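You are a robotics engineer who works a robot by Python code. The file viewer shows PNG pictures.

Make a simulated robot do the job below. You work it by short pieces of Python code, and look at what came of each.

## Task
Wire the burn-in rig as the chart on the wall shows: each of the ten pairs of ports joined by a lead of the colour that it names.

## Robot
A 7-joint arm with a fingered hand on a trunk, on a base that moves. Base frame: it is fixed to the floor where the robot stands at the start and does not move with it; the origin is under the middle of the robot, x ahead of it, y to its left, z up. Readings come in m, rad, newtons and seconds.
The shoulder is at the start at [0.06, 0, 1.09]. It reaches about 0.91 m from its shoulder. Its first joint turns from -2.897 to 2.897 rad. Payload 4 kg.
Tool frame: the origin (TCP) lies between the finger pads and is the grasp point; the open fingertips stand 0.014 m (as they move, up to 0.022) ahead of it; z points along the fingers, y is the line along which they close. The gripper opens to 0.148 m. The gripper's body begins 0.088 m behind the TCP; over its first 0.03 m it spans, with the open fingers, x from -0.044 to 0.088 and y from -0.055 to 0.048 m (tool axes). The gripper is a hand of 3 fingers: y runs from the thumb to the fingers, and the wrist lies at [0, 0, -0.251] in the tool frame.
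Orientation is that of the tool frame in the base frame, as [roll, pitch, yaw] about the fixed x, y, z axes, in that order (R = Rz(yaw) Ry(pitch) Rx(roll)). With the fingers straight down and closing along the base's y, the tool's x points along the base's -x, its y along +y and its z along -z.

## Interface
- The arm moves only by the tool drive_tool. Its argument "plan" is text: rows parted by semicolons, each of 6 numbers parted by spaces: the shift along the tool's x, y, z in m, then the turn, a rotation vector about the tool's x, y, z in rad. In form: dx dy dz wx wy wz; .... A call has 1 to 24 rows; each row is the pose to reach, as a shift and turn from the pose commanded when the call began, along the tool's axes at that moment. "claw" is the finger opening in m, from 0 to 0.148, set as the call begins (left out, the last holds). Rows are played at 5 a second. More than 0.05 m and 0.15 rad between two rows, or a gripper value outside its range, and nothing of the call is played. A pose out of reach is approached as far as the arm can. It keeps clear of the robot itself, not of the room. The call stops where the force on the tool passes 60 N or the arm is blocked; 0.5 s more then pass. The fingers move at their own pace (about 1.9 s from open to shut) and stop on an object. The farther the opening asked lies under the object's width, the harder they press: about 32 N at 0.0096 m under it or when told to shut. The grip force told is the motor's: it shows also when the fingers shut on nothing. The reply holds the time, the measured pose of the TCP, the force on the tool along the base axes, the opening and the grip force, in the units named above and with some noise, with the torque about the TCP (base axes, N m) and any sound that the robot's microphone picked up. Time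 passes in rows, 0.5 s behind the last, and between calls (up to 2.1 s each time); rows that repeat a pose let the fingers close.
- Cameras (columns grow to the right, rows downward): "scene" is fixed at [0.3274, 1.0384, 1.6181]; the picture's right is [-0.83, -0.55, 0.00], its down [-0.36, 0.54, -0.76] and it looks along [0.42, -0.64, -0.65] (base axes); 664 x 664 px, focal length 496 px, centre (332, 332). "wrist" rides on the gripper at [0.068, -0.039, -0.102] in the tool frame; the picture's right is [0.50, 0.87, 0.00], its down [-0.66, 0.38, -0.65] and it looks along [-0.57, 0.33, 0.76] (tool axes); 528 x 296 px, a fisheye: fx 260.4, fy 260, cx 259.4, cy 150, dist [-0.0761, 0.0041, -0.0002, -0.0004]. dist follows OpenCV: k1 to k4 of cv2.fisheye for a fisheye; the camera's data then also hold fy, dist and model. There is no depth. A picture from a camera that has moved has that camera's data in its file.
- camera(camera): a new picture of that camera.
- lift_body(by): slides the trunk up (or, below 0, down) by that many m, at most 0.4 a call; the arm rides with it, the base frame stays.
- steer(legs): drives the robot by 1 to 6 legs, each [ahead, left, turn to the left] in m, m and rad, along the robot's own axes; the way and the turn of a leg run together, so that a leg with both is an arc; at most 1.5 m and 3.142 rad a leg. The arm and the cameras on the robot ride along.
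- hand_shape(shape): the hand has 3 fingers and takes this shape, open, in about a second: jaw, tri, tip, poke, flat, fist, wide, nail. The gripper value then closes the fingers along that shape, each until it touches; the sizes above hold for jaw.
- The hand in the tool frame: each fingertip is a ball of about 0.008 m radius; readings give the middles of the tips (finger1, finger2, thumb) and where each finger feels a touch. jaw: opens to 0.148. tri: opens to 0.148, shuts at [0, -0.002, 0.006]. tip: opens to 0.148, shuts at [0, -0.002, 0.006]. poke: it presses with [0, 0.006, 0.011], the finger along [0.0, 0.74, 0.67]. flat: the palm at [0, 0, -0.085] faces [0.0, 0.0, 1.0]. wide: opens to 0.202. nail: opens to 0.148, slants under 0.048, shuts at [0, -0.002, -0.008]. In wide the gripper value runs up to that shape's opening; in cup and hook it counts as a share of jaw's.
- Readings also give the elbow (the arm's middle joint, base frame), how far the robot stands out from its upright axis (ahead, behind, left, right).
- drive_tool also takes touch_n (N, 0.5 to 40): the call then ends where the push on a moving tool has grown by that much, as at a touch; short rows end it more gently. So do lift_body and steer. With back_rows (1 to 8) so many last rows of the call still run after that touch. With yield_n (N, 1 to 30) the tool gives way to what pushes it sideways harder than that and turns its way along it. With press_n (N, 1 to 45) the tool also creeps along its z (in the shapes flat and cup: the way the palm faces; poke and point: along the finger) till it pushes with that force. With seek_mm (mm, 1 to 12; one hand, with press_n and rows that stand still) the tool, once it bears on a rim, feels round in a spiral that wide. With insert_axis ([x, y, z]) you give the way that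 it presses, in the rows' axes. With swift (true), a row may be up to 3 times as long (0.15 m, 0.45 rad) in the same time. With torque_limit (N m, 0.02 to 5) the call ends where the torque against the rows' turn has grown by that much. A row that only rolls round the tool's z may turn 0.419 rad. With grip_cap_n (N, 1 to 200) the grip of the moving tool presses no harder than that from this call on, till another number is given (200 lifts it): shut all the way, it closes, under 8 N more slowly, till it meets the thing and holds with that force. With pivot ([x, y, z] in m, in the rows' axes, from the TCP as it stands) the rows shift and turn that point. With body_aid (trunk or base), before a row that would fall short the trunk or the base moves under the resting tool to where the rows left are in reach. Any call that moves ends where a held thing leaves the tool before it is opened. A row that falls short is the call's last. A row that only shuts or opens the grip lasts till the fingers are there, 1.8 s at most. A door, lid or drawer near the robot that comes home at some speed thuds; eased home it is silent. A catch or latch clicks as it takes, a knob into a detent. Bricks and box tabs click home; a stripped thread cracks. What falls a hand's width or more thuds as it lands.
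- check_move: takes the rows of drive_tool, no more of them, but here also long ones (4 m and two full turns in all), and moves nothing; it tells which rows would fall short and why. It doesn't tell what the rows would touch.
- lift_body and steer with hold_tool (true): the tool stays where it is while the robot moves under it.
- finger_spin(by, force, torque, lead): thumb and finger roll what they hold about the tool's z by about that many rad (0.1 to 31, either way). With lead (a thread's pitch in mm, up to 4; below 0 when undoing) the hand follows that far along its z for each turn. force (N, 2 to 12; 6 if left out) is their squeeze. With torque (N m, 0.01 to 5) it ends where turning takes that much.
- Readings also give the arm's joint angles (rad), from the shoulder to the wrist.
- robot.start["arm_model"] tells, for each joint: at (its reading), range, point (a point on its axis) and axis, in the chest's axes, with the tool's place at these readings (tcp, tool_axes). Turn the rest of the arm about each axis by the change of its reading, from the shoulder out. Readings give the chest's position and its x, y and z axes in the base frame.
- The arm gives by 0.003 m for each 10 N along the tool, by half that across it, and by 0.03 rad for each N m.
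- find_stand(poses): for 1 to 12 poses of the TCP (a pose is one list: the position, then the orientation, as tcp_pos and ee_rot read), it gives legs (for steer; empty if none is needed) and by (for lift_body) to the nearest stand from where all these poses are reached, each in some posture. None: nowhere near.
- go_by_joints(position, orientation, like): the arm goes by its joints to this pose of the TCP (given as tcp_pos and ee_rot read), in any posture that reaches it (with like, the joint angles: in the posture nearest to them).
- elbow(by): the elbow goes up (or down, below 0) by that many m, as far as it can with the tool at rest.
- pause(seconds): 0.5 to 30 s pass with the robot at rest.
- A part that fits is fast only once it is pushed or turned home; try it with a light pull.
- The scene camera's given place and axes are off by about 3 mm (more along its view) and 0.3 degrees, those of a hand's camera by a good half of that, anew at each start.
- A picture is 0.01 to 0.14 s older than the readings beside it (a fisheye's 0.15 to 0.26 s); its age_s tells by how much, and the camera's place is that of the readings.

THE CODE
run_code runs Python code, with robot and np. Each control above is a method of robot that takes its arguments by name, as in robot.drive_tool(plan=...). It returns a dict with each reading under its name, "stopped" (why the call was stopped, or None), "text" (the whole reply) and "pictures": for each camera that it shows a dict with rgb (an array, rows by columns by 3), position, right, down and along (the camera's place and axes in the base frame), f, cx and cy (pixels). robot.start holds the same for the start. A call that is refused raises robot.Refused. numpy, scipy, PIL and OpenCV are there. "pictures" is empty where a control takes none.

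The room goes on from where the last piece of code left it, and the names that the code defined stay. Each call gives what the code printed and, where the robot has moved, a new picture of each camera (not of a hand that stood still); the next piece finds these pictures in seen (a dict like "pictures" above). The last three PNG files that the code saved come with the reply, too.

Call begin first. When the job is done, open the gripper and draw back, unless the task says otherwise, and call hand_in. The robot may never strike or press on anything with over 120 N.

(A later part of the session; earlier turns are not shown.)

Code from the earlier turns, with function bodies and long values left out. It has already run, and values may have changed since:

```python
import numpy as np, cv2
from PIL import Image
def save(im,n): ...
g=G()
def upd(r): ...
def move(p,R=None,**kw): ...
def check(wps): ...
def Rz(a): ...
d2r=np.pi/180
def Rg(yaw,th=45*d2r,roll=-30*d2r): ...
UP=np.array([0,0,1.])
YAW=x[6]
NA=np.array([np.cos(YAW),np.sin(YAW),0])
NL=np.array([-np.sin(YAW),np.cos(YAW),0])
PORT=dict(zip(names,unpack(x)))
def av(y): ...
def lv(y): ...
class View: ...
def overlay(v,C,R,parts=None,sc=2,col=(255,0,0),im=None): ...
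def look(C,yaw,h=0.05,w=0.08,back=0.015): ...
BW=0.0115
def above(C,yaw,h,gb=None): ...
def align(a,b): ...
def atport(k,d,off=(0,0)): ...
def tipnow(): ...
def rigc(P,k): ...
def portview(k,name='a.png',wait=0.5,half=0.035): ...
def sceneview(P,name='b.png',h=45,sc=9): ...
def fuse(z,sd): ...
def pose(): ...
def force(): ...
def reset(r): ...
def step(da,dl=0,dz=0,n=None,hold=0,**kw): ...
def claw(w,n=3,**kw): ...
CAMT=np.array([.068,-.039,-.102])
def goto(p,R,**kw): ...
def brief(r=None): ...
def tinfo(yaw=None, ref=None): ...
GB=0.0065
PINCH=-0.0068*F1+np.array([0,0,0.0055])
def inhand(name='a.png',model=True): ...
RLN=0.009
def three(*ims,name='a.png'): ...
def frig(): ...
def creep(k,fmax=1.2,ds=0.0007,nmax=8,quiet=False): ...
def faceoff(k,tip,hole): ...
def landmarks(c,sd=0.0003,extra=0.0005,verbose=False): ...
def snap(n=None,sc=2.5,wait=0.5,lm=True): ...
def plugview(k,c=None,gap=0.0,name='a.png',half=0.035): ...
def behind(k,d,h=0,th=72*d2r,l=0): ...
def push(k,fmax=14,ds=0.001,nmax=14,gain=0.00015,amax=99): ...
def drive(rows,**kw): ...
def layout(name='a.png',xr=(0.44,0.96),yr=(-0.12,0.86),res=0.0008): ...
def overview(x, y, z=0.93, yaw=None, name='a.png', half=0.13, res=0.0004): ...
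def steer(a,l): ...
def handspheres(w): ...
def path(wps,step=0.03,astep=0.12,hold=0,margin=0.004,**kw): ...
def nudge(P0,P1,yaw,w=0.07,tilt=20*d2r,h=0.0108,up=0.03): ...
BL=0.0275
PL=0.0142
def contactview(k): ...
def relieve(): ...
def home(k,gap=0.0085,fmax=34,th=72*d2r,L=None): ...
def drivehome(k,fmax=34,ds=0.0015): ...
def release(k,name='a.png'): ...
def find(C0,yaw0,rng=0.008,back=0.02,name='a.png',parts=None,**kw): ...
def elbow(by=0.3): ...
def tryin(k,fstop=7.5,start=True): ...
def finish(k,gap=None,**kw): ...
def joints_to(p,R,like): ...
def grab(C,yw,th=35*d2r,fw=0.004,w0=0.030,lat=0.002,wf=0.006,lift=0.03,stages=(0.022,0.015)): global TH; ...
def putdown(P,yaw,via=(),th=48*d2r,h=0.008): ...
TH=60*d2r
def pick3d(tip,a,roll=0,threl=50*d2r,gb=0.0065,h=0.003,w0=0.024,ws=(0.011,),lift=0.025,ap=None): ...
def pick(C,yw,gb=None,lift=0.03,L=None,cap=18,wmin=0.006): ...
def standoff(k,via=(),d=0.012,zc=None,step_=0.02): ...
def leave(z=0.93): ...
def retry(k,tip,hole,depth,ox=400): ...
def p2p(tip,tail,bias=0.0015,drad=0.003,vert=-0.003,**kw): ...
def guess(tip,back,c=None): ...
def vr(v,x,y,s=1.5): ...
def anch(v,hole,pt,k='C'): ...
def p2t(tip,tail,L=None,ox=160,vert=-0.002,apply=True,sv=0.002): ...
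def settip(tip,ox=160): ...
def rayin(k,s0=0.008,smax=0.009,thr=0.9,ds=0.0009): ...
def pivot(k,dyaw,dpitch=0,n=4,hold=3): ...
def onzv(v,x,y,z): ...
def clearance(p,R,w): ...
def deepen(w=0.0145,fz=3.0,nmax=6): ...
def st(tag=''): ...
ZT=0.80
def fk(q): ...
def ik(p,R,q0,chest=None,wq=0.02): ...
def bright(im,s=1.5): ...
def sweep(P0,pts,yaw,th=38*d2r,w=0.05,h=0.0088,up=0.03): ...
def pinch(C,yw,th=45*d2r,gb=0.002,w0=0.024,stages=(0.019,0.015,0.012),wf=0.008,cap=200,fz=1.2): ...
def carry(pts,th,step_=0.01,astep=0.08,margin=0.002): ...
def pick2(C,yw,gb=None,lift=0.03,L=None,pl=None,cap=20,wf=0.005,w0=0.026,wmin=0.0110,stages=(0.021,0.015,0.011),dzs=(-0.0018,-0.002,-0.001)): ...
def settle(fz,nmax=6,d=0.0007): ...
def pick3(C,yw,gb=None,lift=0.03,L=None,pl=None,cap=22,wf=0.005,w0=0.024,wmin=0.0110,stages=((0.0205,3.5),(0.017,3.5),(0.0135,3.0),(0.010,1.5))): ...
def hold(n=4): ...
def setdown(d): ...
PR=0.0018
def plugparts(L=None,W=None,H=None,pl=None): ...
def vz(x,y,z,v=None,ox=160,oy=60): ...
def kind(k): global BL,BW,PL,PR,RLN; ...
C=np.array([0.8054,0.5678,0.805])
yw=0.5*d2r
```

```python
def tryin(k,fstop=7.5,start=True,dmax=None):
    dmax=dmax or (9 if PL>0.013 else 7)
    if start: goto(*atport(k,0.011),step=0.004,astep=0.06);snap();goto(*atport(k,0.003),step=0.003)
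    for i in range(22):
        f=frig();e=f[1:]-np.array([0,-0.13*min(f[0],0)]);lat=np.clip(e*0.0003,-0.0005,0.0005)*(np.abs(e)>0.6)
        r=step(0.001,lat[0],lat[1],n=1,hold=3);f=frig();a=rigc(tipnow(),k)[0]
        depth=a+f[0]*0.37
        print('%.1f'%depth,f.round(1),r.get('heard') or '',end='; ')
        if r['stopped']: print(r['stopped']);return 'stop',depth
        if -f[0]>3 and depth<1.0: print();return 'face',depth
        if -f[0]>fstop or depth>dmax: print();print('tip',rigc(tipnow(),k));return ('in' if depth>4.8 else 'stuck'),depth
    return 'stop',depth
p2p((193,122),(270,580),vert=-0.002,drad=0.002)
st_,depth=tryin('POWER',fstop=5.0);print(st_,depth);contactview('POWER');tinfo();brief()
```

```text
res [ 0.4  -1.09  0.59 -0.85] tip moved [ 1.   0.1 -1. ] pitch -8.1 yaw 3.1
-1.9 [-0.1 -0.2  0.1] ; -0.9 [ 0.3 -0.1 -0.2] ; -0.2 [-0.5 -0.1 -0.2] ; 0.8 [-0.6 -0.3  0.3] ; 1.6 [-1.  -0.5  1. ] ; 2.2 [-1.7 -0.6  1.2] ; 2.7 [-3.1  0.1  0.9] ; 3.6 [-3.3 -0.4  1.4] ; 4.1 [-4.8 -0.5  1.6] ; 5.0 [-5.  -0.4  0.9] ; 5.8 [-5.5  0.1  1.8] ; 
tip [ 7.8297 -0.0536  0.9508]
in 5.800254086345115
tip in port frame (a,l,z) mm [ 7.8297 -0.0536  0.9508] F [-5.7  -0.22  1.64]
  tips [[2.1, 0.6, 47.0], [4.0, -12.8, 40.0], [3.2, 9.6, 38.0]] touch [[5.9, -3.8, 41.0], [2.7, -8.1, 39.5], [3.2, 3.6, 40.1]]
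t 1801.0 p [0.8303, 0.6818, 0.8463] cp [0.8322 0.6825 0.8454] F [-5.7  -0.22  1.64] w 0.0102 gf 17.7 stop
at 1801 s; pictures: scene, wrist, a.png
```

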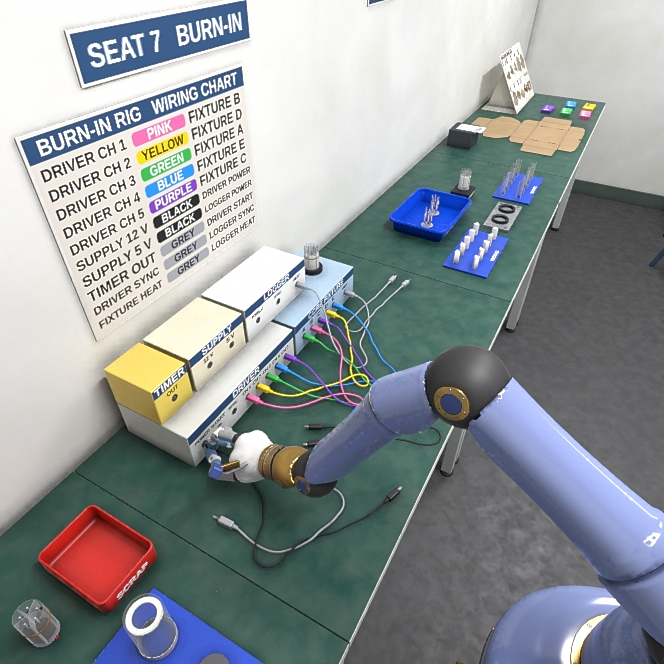

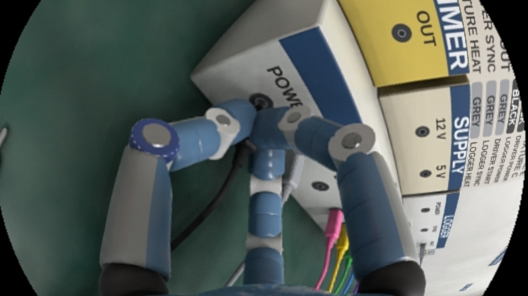

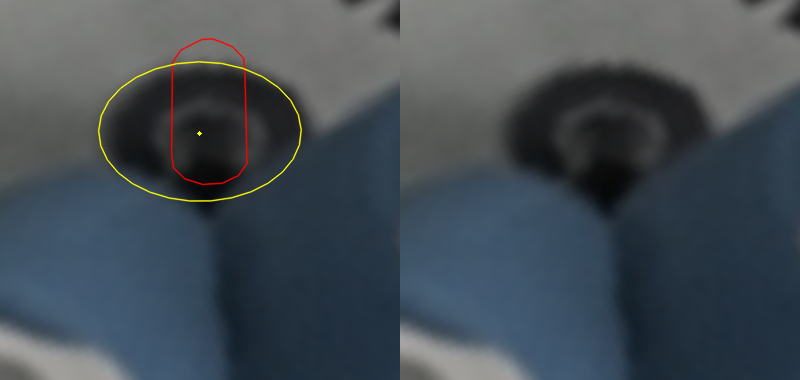

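```python
st_,depth=tryin('POWER',fstop=7.5,start=False,dmax=7.5);print(st_,depth);contactview('POWER');tinfo();brief()
```

```text
6.3 [-6.8 -0.3  2. ] ; 7.1 [-7.3 -0.6  1.6] ; 7.4 [-9.3 -0.3  1.7] ; 
tip [10.8159 -0.171   1.7071]
in 7.37972566521778
tip in port frame (a,l,z) mm [10.8159 -0.171   1.7071] F [-8.91 -0.9   1.72]
  tips [[2.1, 0.6, 47.8], [2.6, -12.5, 41.3], [3.2, 9.6, 38.8]] touch [[6.0, -3.8, 41.7], [3.0, -7.9, 41.4], [2.1, 5.5, 39.6]]
t 1805.4 p [0.8317, 0.6827, 0.8464] cp [0.8352 0.6827 0.8461] F [-8.91 -0.9   1.72] w 0.01 gf 18.6 stop
at 1805 s; pictures: scene, wrist, a.png
```

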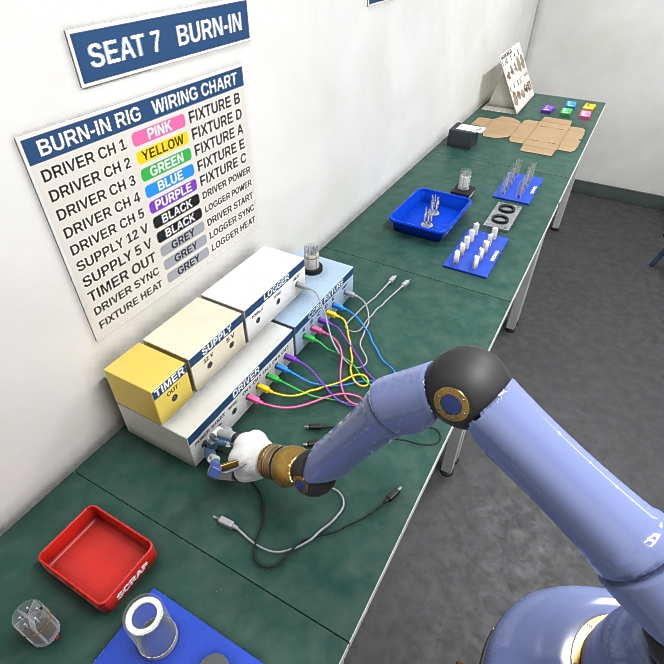

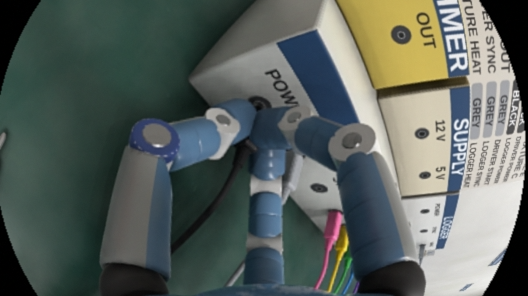

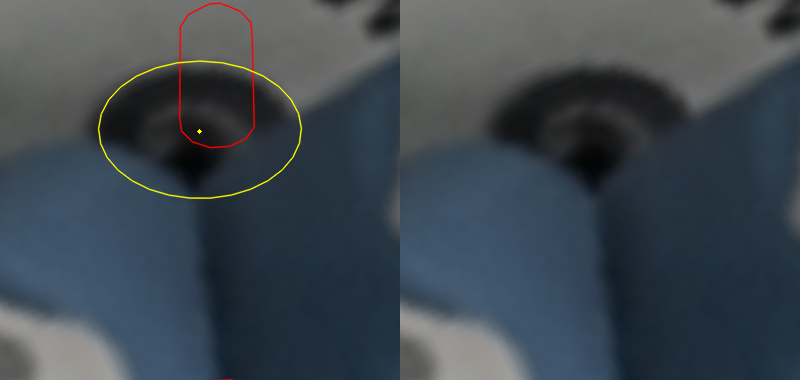

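```python
def plugview(k,c=None,gap=0.0,name='a.png',half=0.035):
    c=c or g.c;C=PORT[k]-(BL/2+gap)*NA;v=View(c,C,half,360,up=NA);g.v=v
    im=cv2.resize(np.clip((v.im/200.)**(0.85 if PL>0.013 else 0.6)*255,0,255).astype(np.uint8),None,fx=2,fy=2,interpolation=cv2.INTER_CUBIC)
    o=overlay(v,C,Rz(YAW),plugparts()[:2],im=im.copy())
    out=np.hstack([o[80:680,180:540],im[80:680,180:540]])
    if name: save(out,name)
    return out
if home('POWER',gap=0.0055): release('POWER');leave()
layout('b.png')
```

```text
F [-1.4 -0.5  0.2] w 0.0049  tips [[8.8, 0.3, 44.3], [4.1, -7.4, 29.7], [4.3, 9.2, 28.6]] touch [[9.8, -0.2, 39.5], [8.2, -3.3, 30.6], [5.0, 4.3, 32.1]]
-0.2 [-5. -3.  1.] ; 0.5 [-7. -2.  0.] ; 0.8 [-10.  -2.   2.] ; 1.4 [-13.  -2.   1.] ; 2.0 [-15.  -2.   2.] ; 2.5 [-18.  -3.   2.] ; 3.6 [-19.  -2.   3.] ; 5.1 [-19.  -2.   3.] snap; 5.5 [-22.  -2.   2.] ; 
SNAP None
j [0.332, 0.656, 0.346, 2.033, -0.014, -0.607, 0.827]
at 1830 s; pictures: scene, wrist, a.png, b.png
```

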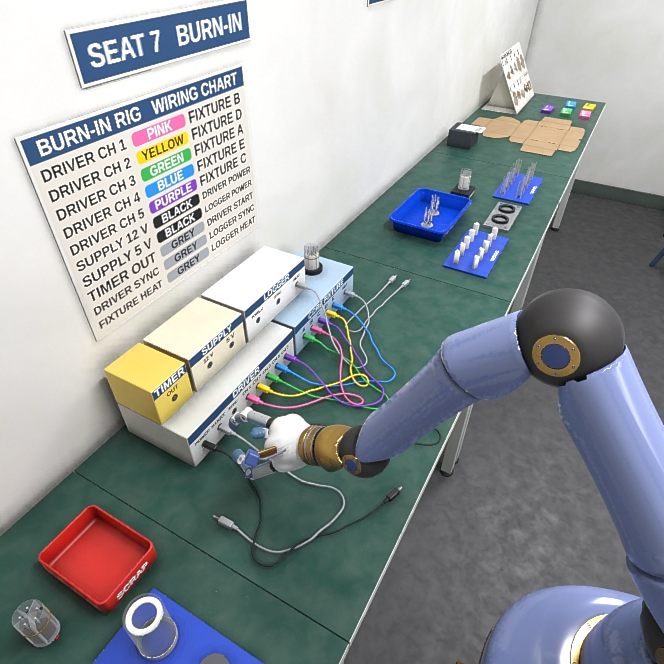

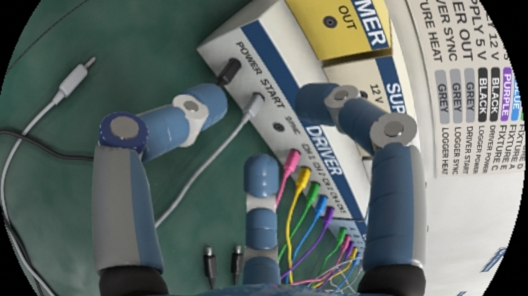

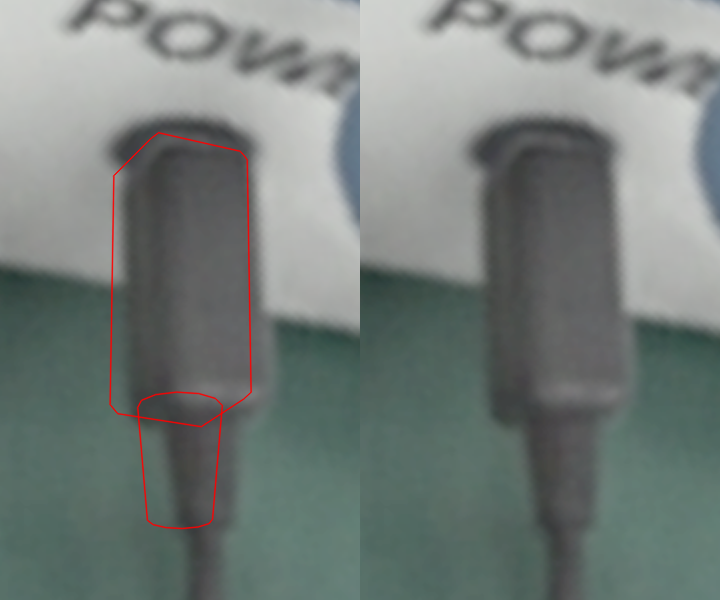

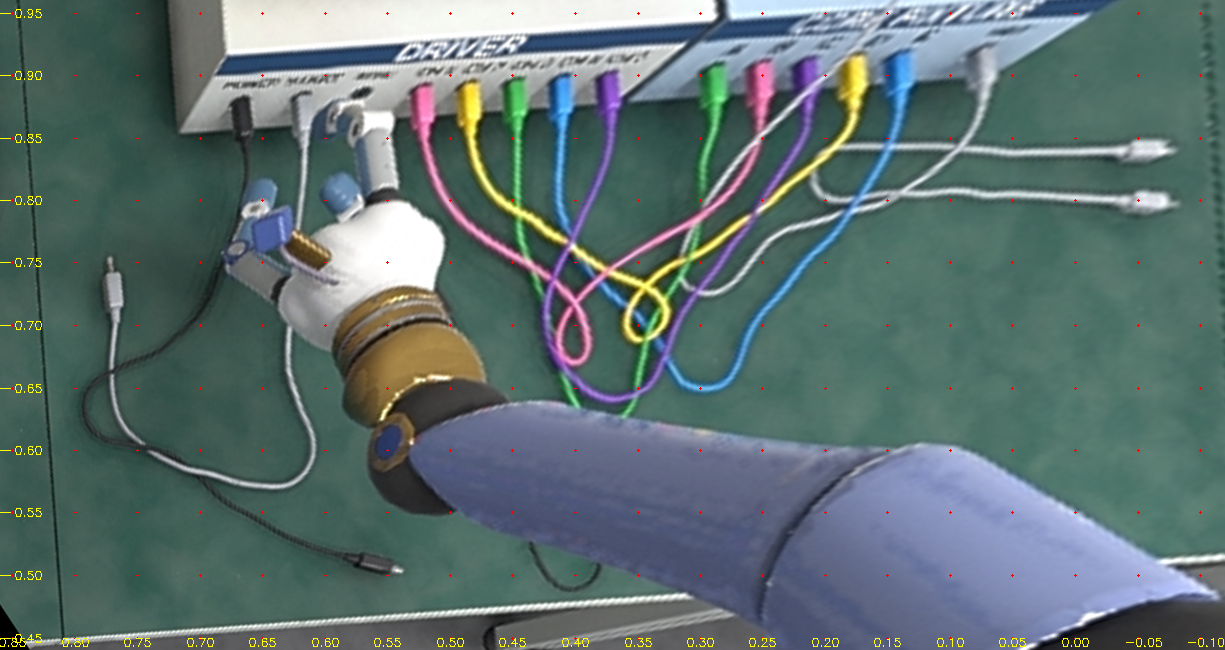

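```python
im_before=np.array(Image.open('a.png'))
Rs=Rg(YAW-50*d2r,55*d2r,20*d2r)
tgt=PORT['POWER']-0.01*NA
pc=tgt+np.array([NA,NL,UP]).T@np.array([-0.04,0.10,0.135]);ps=pc-Rs@CAMT;print(ps,clearance(ps,Rs,0.05));print(check([(ps,Rs)]))
path([([0.76,0.72,0.95],Rg(YAW-25*d2r,60*d2r,0)),(ps,Rs)],claw=0.05);c=snap(wait=0.7);print(g.r['joint angles'])
v=View(c,PORT['POWER']-0.02*NL-0.012*NA,0.035,400,up=UP);save(bright(v.im,2),'a.png')
```

```text
[0.8196 0.7409 0.8471] {'bench': np.float64(0.007647642009065821), 'low': np.float64(0.0234496421103009), 'up': np.float64(0.06042859324362335), 'valve': np.float64(0.5167624942744553), 'wall': np.float64(0.1962873508323551), 'scrap': np.float64(0.018331057866384712)}
every row is in reach
fingertips at the last pose, as now bent (base frame): [[0.814, 0.715, 0.859], [0.808, 0.744, 0.823], [0.845, 0.751, 0.853]]
[-0.175, 1.199, 0.356, 1.054, 1.597, -1.079, 0.787]
at 1834 s; pictures: scene, wrist, a.png
```

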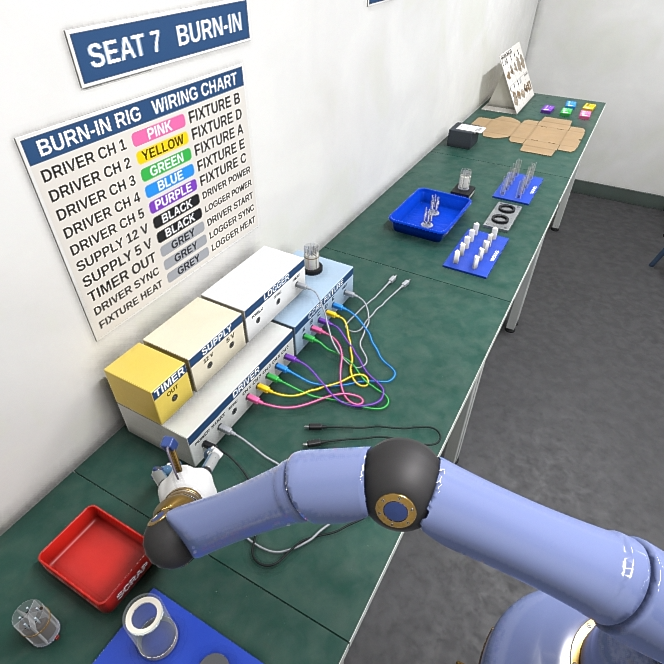

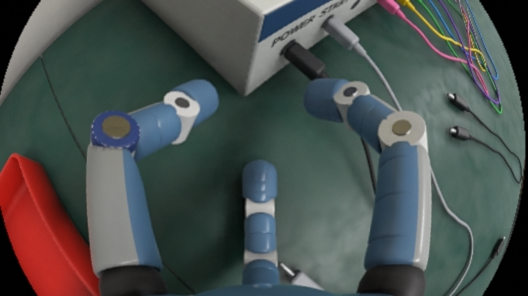

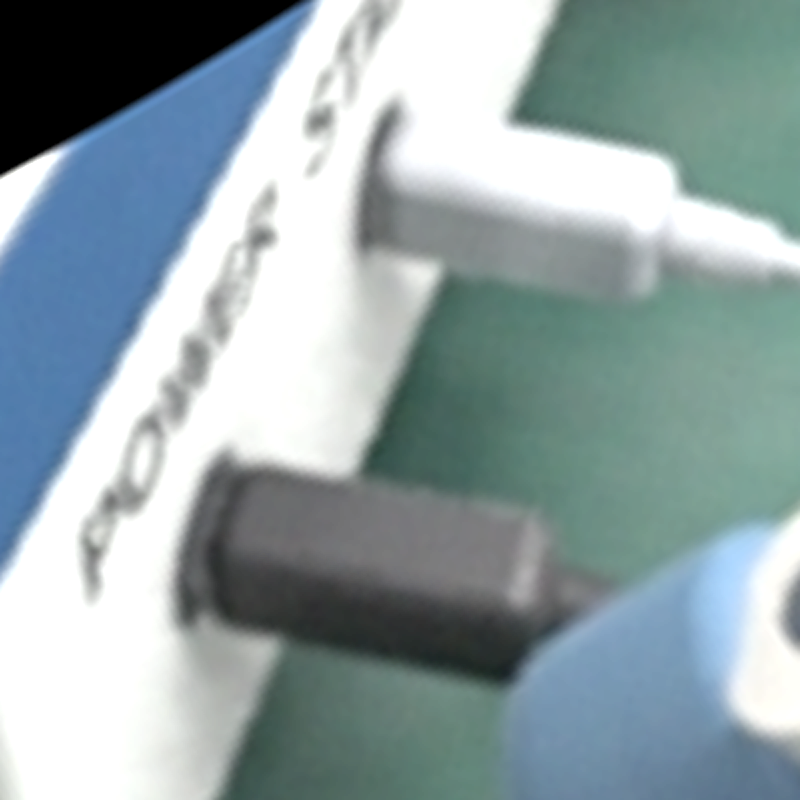

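```python
side0=bright(v.im,2)
def repush(k,gap=0.002,fmax=30,th=72*d2r):
    d0=gap+BL+0.0065;p1,R1=behind(k,d0,0,th);g.yaw=YAW
    path([(p1+0.04*UP-0.008*NA,R1)],claw=0.02,step=0.015);snap();goto(p1+0.018*UP-0.002*NA,R1,step=0.008);move(p1,R1,step=0.004,margin=0.002);snap();goto(p1,R1,margin=0.002)
    claw(0.0,7,grip_cap_n=10);claw(0.0,3,grip_cap_n=30);tinfo()
    a0=g.cp@NA
    for i in range(16):
        f=frig();lat=np.clip(f[1:]*0.00012,-0.0004,0.0004)*(np.abs(f[1:])>1.2)
        r=step(0.0012,lat[0],lat[1],n=1,hold=2);f=frig();a=(g.cp@NA-a0)*1000
        print('%.1f'%(a+f[0]*0.36),f.round(0),r.get('heard') or '',end='; ')
        if r['stopped'] or -f[0]>fmax: break
    print();tinfo()
p,R=pose();path([(p+[-0.02,0,0.07],R),([0.77,0.69,0.93],Rg(YAW,68*d2r))],claw=0.025);print(g.r['joint angles'])
repush('POWER');o=release('POWER',name=None);save(np.hstack([im_before[:,:360],o[:,:360]]),'a.png');leave()
```

```text
[0.178, 0.714, 0.194, 1.962, -0.068, -0.705, 0.944]
  tips [[7.7, -0.4, 43.2], [3.8, -9.2, 30.5], [3.9, 6.4, 30.7]] touch [[12.3, 0.1, 39.8], [8.3, -5.3, 30.1], [4.4, 1.4, 32.4]]
0.3 [-3. -1.  4.] ; 0.1 [-7. -1.  4.] ; 0.4 [-9. -0.  4.] ; 0.3 [-13.  -1.   2.] ; 0.7 [-15.  -2.   2.] ; 1.1 [-17.  -3.   3.] ; 1.1 [-20.  -2.   2.] ; 1.7 [-22.  -1.   2.] ; 1.6 [-26.  -1.   2.] ; 2.3 [-27.  -1.   1.] ; 2.7 [-29.  -1.   0.] ; 2.7 [-33.  -1.   2.] ; 
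  tips [[7.1, -0.2, 45.2], [2.8, -9.4, 30.5], [3.9, 6.4, 33.8]] touch [[11.4, 1.8, 40.8], [8.5, -6.5, 31.4], [5.0, 2.6, 35.0]]
j [0.216, 0.635, 0.206, 2.03, -0.089, -0.606, 0.963]
at 1865 s; pictures: scene, wrist, a.png
```

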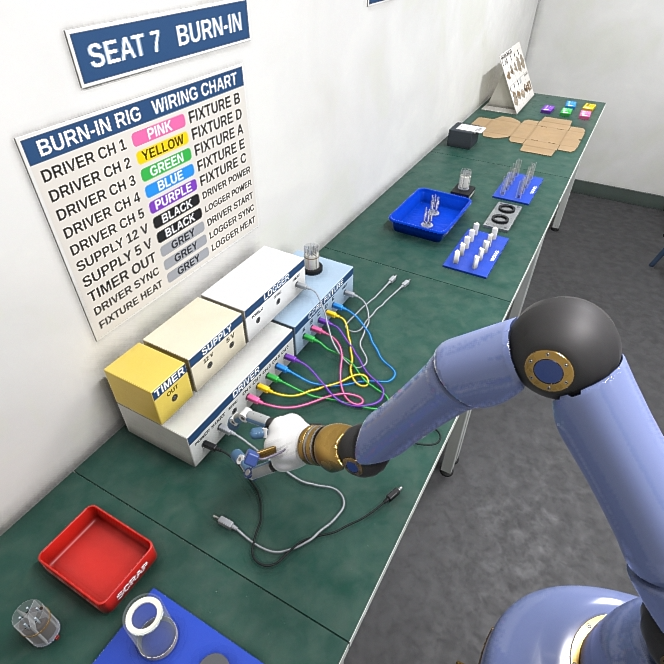

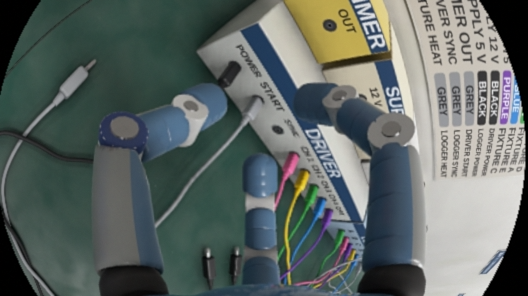

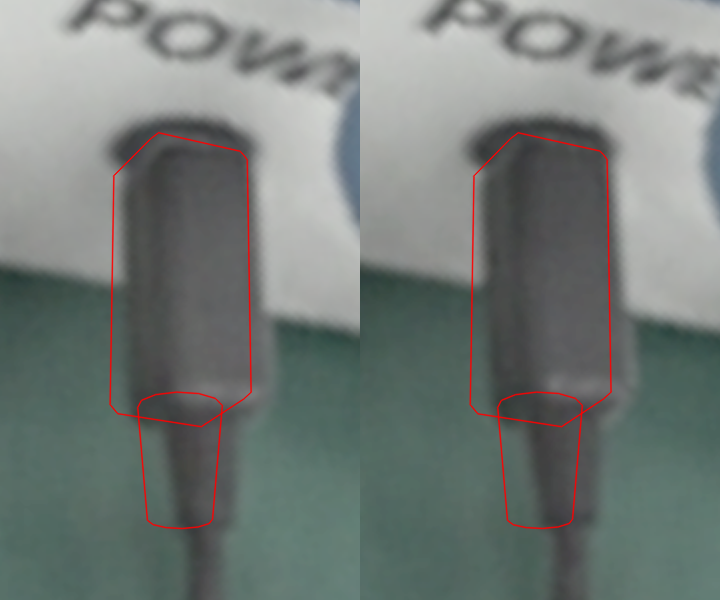

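```python
kind('grey')
p,R=pose();move([0.70,0.72,0.93],R)
r=robot.lift_body(by=0.08);reset(r)
R=Rg(3*d2r,TH);joints_to(np.array([0.69,0.77,0.93]),R,[0.0,0.8,0,2.2,0,-0.9,1.1])
C,yw=find(np.array([0.726,0.771,0.806]),5*d2r)
```

```text
joints [-0.162, 0.759, 0.058, 2.142, 0.213, -0.815, 0.942] elbow [0.3687, 0.7222, 1.3619] None
plug [0.7256 0.7709 0.8058] yaw 4.8 shift mm [-0.4473 -0.0829] score 0.87
joints [-0.143, 0.956, 0.051, 2.023, 0.141, -0.887, 0.972] elbow [0.404, 0.7222, 1.3098]
at 1871 s; pictures: scene, wrist, a.png
```

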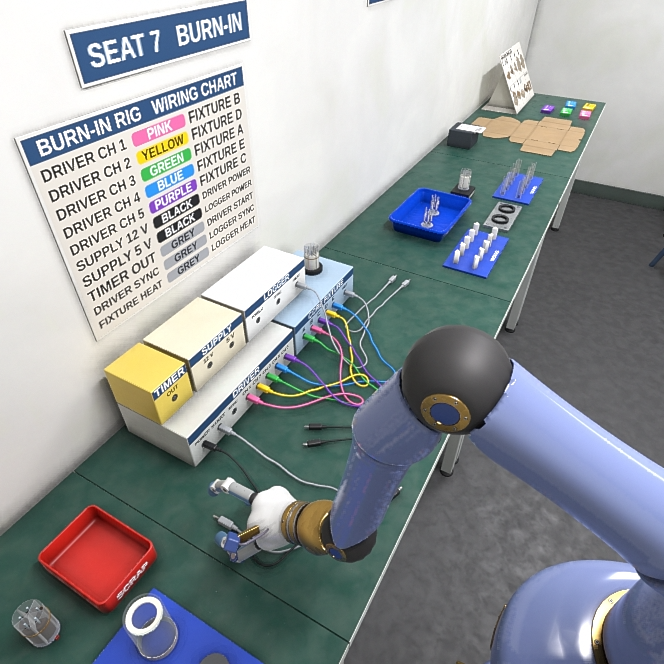

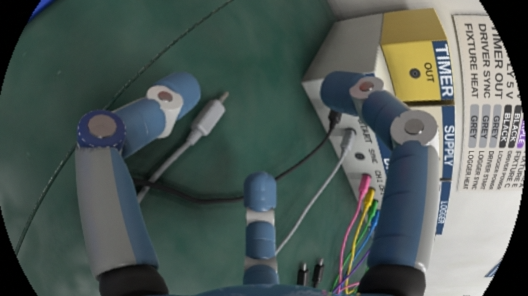

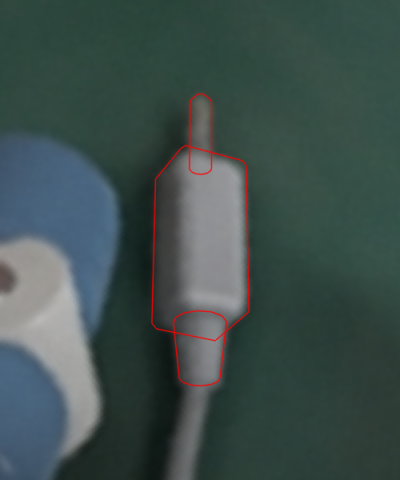

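```python
def pick4(C,yw,gb=None,lift=0.016,w0=0.024,wf=0.0055,lat=-0.0008):
    g.yaw=yw;gb=gb or GB;claw(w0,4,grip_cap_n=200);C0=C;C=C+lat*lv(yw)
    goto(*above(C,yw,0.022,gb),step=0.012,margin=0.001);snap()
    goto(*above(C,yw,0.009,gb),step=0.005,margin=None)
    r=move(*above(C,yw,-0.004,gb),step=0.001,touch_n=2.5,margin=None);z0=g.cp[2];zr=above(C,yw,0,gb)[0][2]
    print('z0 %.1f'%((z0-zr)*1000),r['stopped'] is not None,end='');tinfo();upd(robot.pause(seconds=0.5))
    def rep(w): print(w,'h %.1f'%((g.cp[2]-zr)*1000),'F',force().round(1),'w',g.r['width'],'gf',g.r['finger_force'],end='');tinfo()
    for w,fz in ((0.0205,4),(0.0175,4),(0.0145,4),(0.0115,4.5),(0.0085,4.5),(wf,4.5)):
        settle(fz,nmax=3);claw(w,4);rep(w)
    p,R=pose();p[2]=zr+0.001
    g.tip=R.T@(C+av(yw)*(BL/2+PL)-p);g.ax=R.T@av(yw);g.rad=np.linalg.norm(g.tip-PINCH)
    r=step(0,0,lift,n=8);hold(3);tinfo()
    return not r['stopped'] and g.r['width']>0.006
ok=pick4(C,yw);o,im=inhand()
```

```text
STOPPED stopped in row 9: the force on the tool changed by as much as was aske
z0 3.7 True  tips [[15.2, 0.5, 34.1], [0.4, -16.5, 9.3], [-0.0, 16.4, 8.7]] touch [None, None, [5.4, 16.3, 0.8]]
0.0205 h 1.6 F [0.2 0.3 1.3] w 0.0182 gf 1.3  tips [[10.1, 0.4, 28.6], [0.6, -13.5, 9.7], [0.6, 13.3, 8.9]] touch [None, [1.5, -6.5, 10.0], [0.2, 6.2, 8.6]]
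0.0175 h -0.5 F [0.1 0.3 3.2] w 0.0176 gf 0.0  tips [[13.1, 0.1, 27.7], [1.2, -14.3, 6.1], [0.5, 14.5, 6.5]] touch [None, [-15.2, -28.4, -2.6], [5.9, 12.9, -1.7]]
0.0145 h -1.2 F [-0.3 -0.2  2.6] w 0.0169 gf 6.8  tips [[9.8, 1.7, 22.7], [1.2, -12.5, 7.9], [0.6, 12.5, 7.0]] touch [None, [1.7, -5.0, 7.1], [1.7, 7.1, 5.4]]
0.0115 h -2.6 F [-0.5  0.6  5.4] w 0.0135 gf 6.1  tips [[3.2, -0.9, 18.1], [2.4, -11.4, 7.1], [0.9, 10.2, 6.1]] touch [[3.0, -1.9, 11.2], [1.8, -7.3, 7.4], [2.9, 6.7, 4.0]]
0.0085 h -2.6 F [-0.6  0.1  5.6] w 0.0126 gf 13.7  tips [[1.6, -0.3, 16.4], [2.4, -11.4, 7.1], [1.0, 10.2, 6.1]] touch [[6.9, -2.5, 9.7], [1.8, -6.1, 7.5], [2.5, 5.2, 6.3]]
0.0055 h -2.6 F [-0.3 -0.1  6. ] w 0.0128 gf 24.3  tips [[1.8, 0.4, 16.0], [1.1, -10.8, 8.1], [0.9, 10.2, 6.1]] touch [[7.5, -0.2, 8.7], [1.3, -5.8, 8.5], [2.0, 4.8, 6.6]]
hold w 0.0123 gf 15.9 [[4.8, -1.4, -5.9], [1.2, -5.4, -7.4], [1.4, 5.8, -7.8]]
  tips [[2.0, -0.8, 32.3], [0.6, -10.7, 23.6], [1.1, 11.3, 21.2]] touch [[4.5, -1.0, 24.7], [0.7, -5.6, 22.5], [1.9, 6.1, 21.8]]
at 1901 s; pictures: scene, wrist, a.png
```

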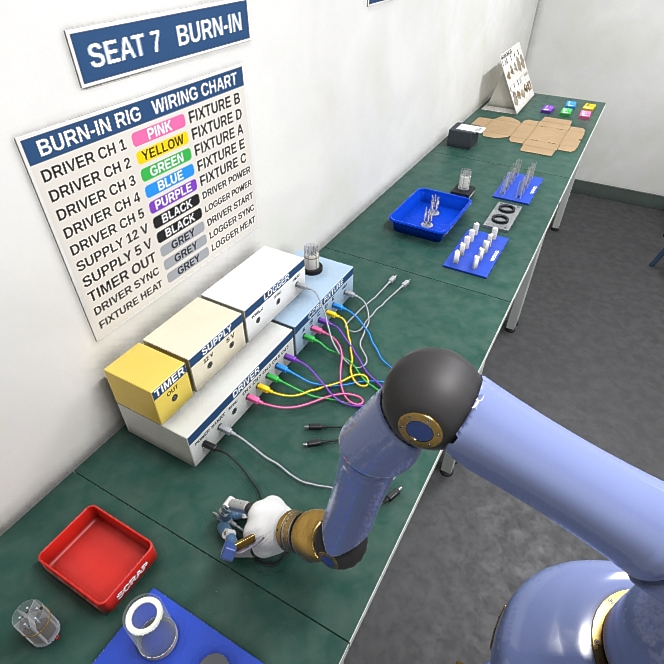

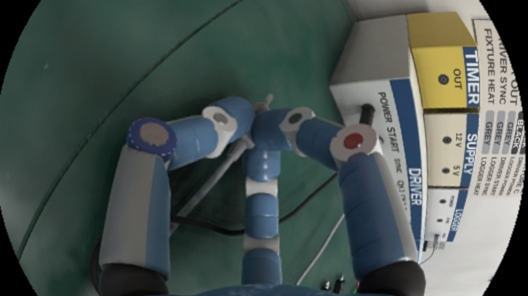

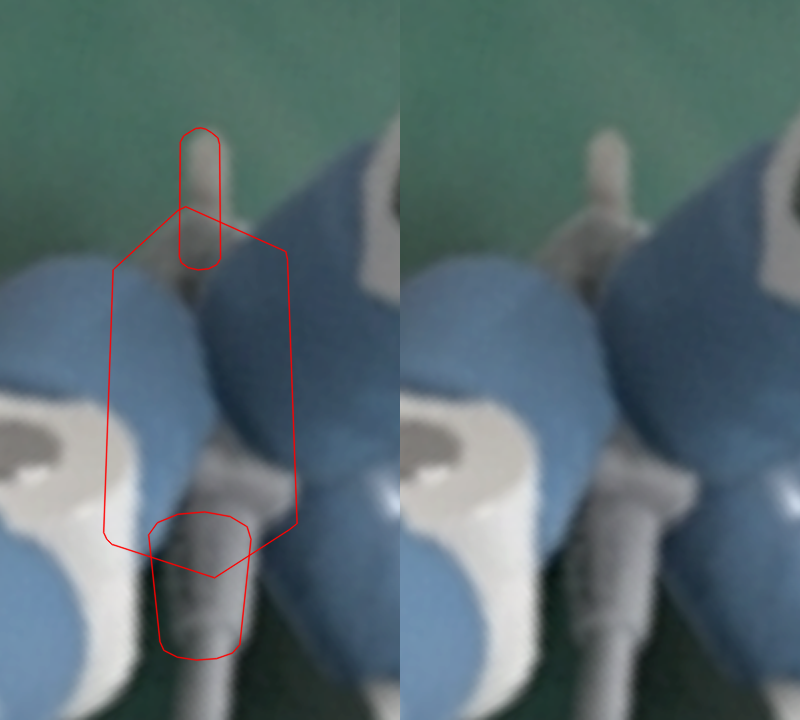

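```python
carry([(0.78,0.755,0.05,4),(0.805,0.73,0.10,4),(0.825,0.70,0.14,4),(0.865,0.68,0.148,4)],TH,step_=0.009)
sceneview(np.array([0.72,0.69,0.83]),h=90,sc=4)
standoff('OUT',zc=0.95,step_=0.008);hold(2)
```

```text
t 1906.9 p [0.8623, 0.6776, 0.956] cp [0.8632 0.6792 0.9564] F [-0.7  0.2  0.5] w 0.0125 gf 16.2 stop 
  tips [[2.5, 0.3, 158.1], [0.8, -11.3, 150.0], [1.3, 11.8, 149.2]] touch [[4.6, -1.6, 152.1], [1.0, -5.7, 150.7], [1.5, 6.0, 149.5]]
[0.131, 0.969, 0.141, 1.471, -0.127, -0.335, 1.011]
t 1911.2 p [0.8717, 0.6737, 0.9372] cp [0.871  0.6739 0.9354] F [-0.16  0.41 -0.46] w 0.0125 gf 16.3 stop 
  tips [[2.5, 0.3, 137.1], [0.8, -11.3, 129.0], [1.3, 11.8, 128.2]] touch [[4.2, -1.9, 131.5], [1.2, -6.7, 129.6], [1.0, 6.3, 128.2]]
tip [-12.1981   0.048   -0.4408] joints [0.141, 1.033, 0.152, 1.414, -0.14, -0.34, 1.004] elbow [0.4177, 0.6408, 1.284]
hold w 0.0124 gf 16.8 [[4.4, -1.6, -4.2], [1.3, -6.1, -6.0], [1.3, 6.5, -6.9]]
at 1912 s; pictures: scene, wrist, b.png, a.png
```

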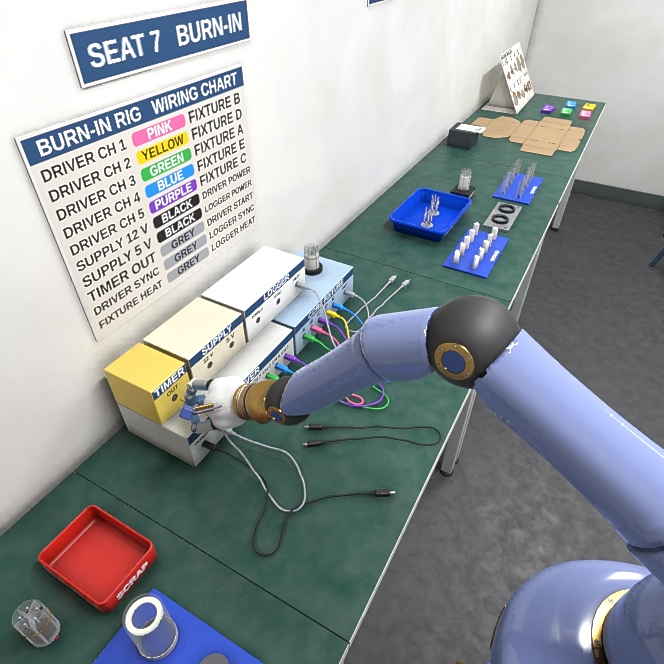

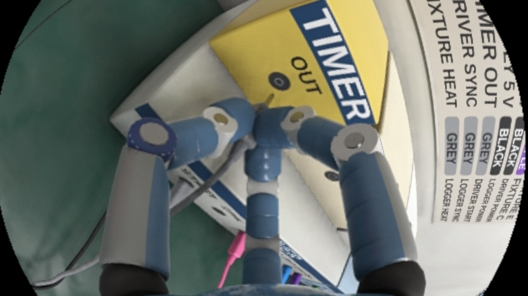

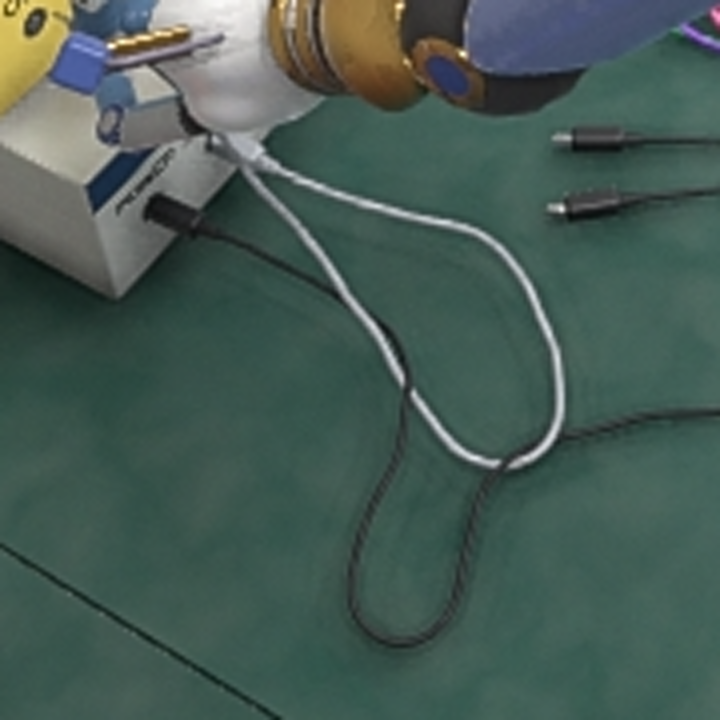

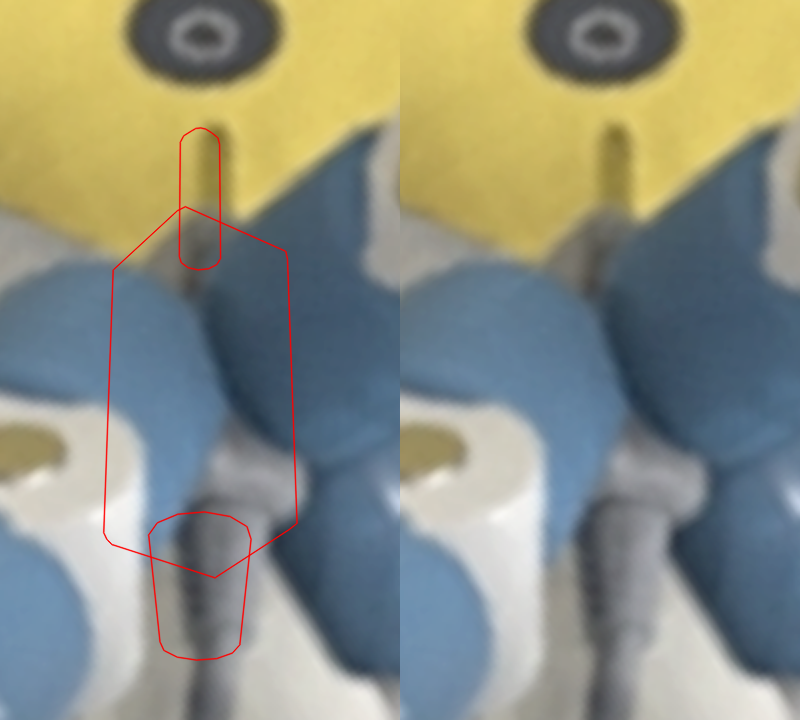

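```python
p2p((216,123),(218,638),vert=-0.0025)
if finish('OUT',fstop=6.0): leave(z=1.0)
layout('b.png')
```

```text
res [ 0.96 -1.29 -0.22 -1.78] tip moved [ 1.2 -1.4  0.6] pitch 0.4 yaw -0.1
-2.3 [-0.1  0.1 -0.4] ; -1.4 [-0.2  0.3 -0.1] ; -0.3 [-0.2 -0.2 -0.1] ; 0.8 [ 0.2 -0.1 -0. ] ; 1.7 [-0.3  0.1 -0.1] ; 2.6 [-0.5 -0.2  0.2] ; 3.0 [-1.7 -0.5  0.5] ; 4.1 [-1.3 -0.6  0.8] ; 4.8 [-1.9 -0.7  1.2] ; 5.2 [-3.7 -0.6  1.6] ; 5.9 [-4.5 -0.3  1.3] ; 7.7 [-2.3 -1.4  1.1] ; 8.4 [-3.1 -0.7  1.3] ; 8.6 [-5.3  0.2  0.7] ; 9.5 [-5.5  0.3  1. ] ; 
tip [11.5516 -1.2268  1.7602]
in 9.530766861327407
F [-0.   0.   0.7] w 0.0039  tips [[9.8, 0.1, 134.5], [3.7, -8.1, 119.5], [4.3, 7.4, 120.4]] touch [[10.5, 0.7, 129.3], [4.2, -2.1, 122.9], [4.6, 3.6, 122.2]]
0.8 [-2. -1.  3.] ; 0.7 [-6. -2.  3.] ; 2.0 [-7. -2.  3.] ; 2.8 [-9. -1.  2.] ; 2.7 [-13.  -2.   2.] ; 5.5 [-10.  -1.   2.] snap; 6.5 [-11.  -2.   2.] ; 6.7 [-15.  -0.   1.] ; 7.6 [-16.  -0.   2.] ; 8.0 [-19.  -0.   2.] ; 8.5 [-22.  -0.   2.] ; 
SNAP None
j [0.197, 0.763, 0.188, 1.794, -0.11, -0.496, 0.97]
at 1962 s; pictures: scene, wrist, a.png, b.png
```

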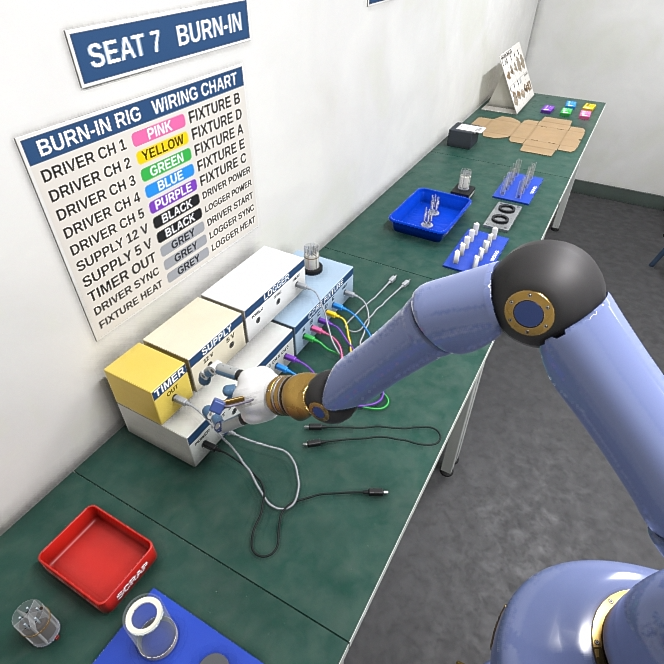

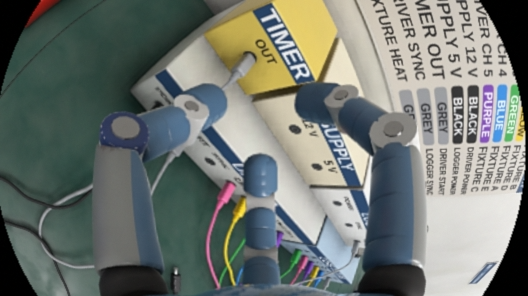

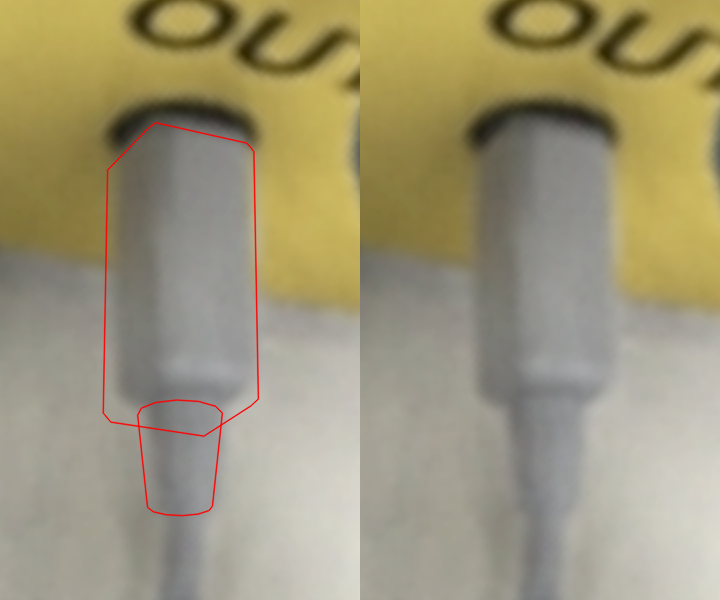

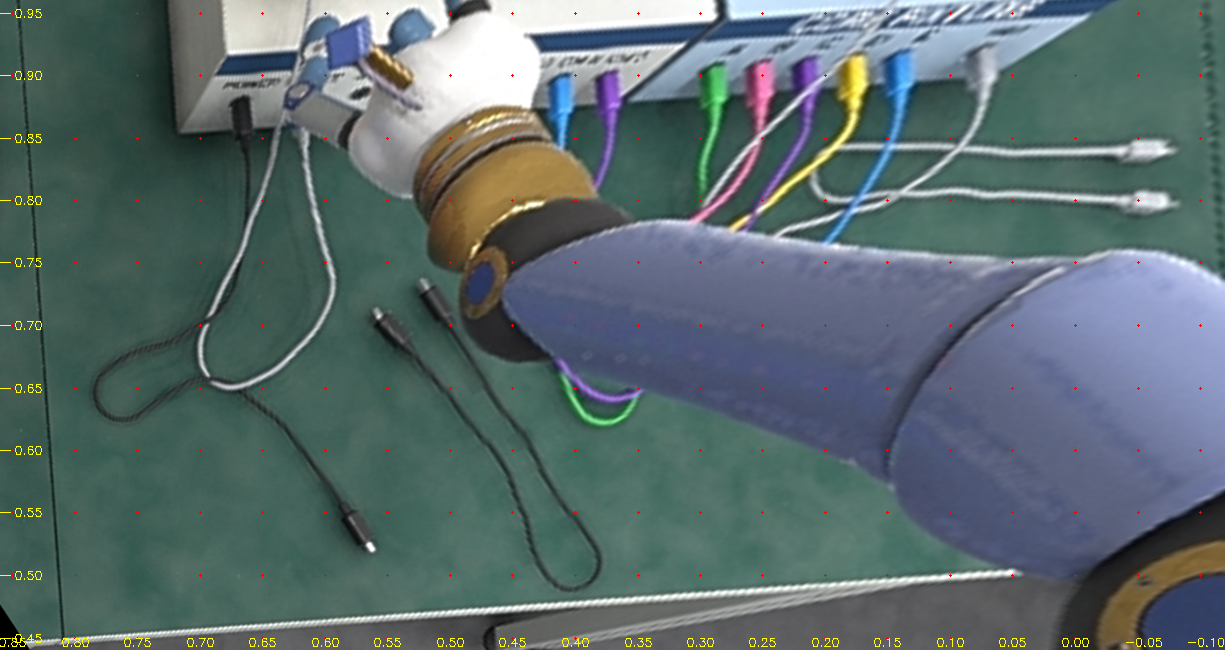

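```python
kind('black')
p,R=pose();move([0.74,0.64,1.0],R)
steer(0.02,-0.22)
c=overview(0.69,0.53,z=0.90,half=0.10,res=0.00025);print(g.r['joint angles'])
```

```text
base [0.0771, 0.4659, 0.008] None
[0.166, 0.759, 0.356, 2.044, 0.517, -0.415, 1.475]
at 1971 s; pictures: scene, wrist, a.png
```

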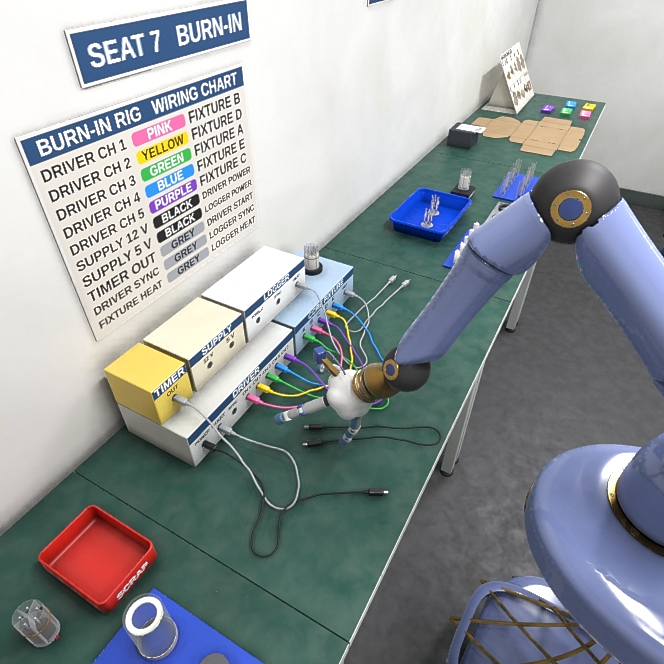

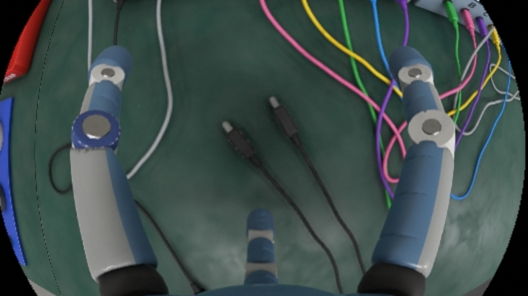

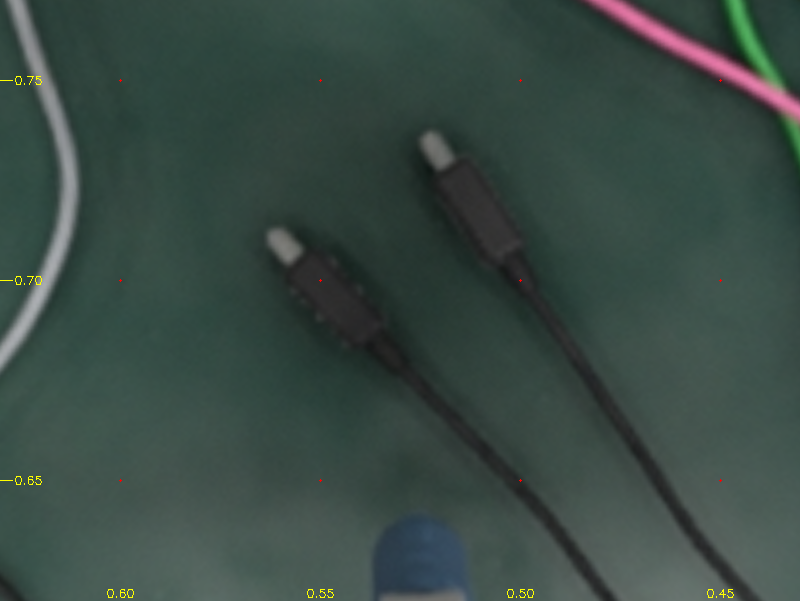

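```python
claw(0.07,5)
yl=44*d2r;P0=np.array([0.696,0.546,0.8])-0.008*av(yl)-0.020*lv(yl);g.yaw=yl
joints_to(np.array([0.70,0.54,0.91]),Rg(yl,14*d2r,30*d2r),[0.0,0.8,0,1.6,0.3,0.4,1.0])
sweep(P0,[P0+0.022*lv(yl)],yl,th=14*d2r,w=0.07,h=0.0095)
p,R=pose();move(p+0.05*UP,R)
joints_to(np.array([0.69,0.49,0.92]),Rg(32*d2r,TH),[0.2,0.8,0,2.2,-0.7,-1.0,1.4])
def findb(C0,yaw0,back=0.02):
    c=look(C0,yaw0,back=back,w=0.07);C0=np.array([C0[0],C0[1],ZT+0.005]);g.v=View(c,C0,0.045,360,up=av(yaw0))
    save(np.hstack([overlay(g.v,C0,Rz(yaw0),im=bright(g.v.im,2))[60:660,160:560],bright(g.v.im,2)[60:660,160:560]]),'a.png');print(g.r['joint angles'])
def byends(tip,tail,name='a.png'):
    T=vz(*tip,ZT+0.0052);Ta=vz(*tail,ZT+0.0052);a_=T-Ta;y_=np.arctan2(a_[1],a_[0]);C=(T+Ta)/2+av(y_)*(RLN-PL)/2
    print('C',C,'yaw',y_/d2r,'len',np.linalg.norm(a_))
    if name: save(overlay(g.v,C,Rz(y_),im=bright(g.v.im,2))[60:660,160:560],name)
    return C,y_
findb((0.7175,0.5105),32.5*d2r)
```

```text
joints [-0.065, 0.796, -0.003, 1.543, 0.269, 0.63, 1.19] elbow [0.3987, 0.4794, 1.3508] None
STOPPED stopped in row 14: the force on the tool changed by as much as was ask
  tips [[22.7, -36.4, 24.3], [-38.8, 0.4, 8.8], [22.6, 37.2, 24.1]] touch [None, [-37.5, -0.2, -0.4], None]
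t 1983.9 p [0.7188, 0.5721, 0.826] cp [0.718  0.5703 0.8257] F [ 0.6 -0.1 -0.5] w 0.0699 gf 0.0 stop 
joints [0.093, 0.806, -0.162, 2.093, -0.909, -0.965, 1.356] elbow [0.4024, 0.4316, 1.3473] None
[0.094, 0.976, -0.133, 1.99, -0.846, -0.997, 1.286]
at 1990 s; pictures: scene, wrist, a.png
```

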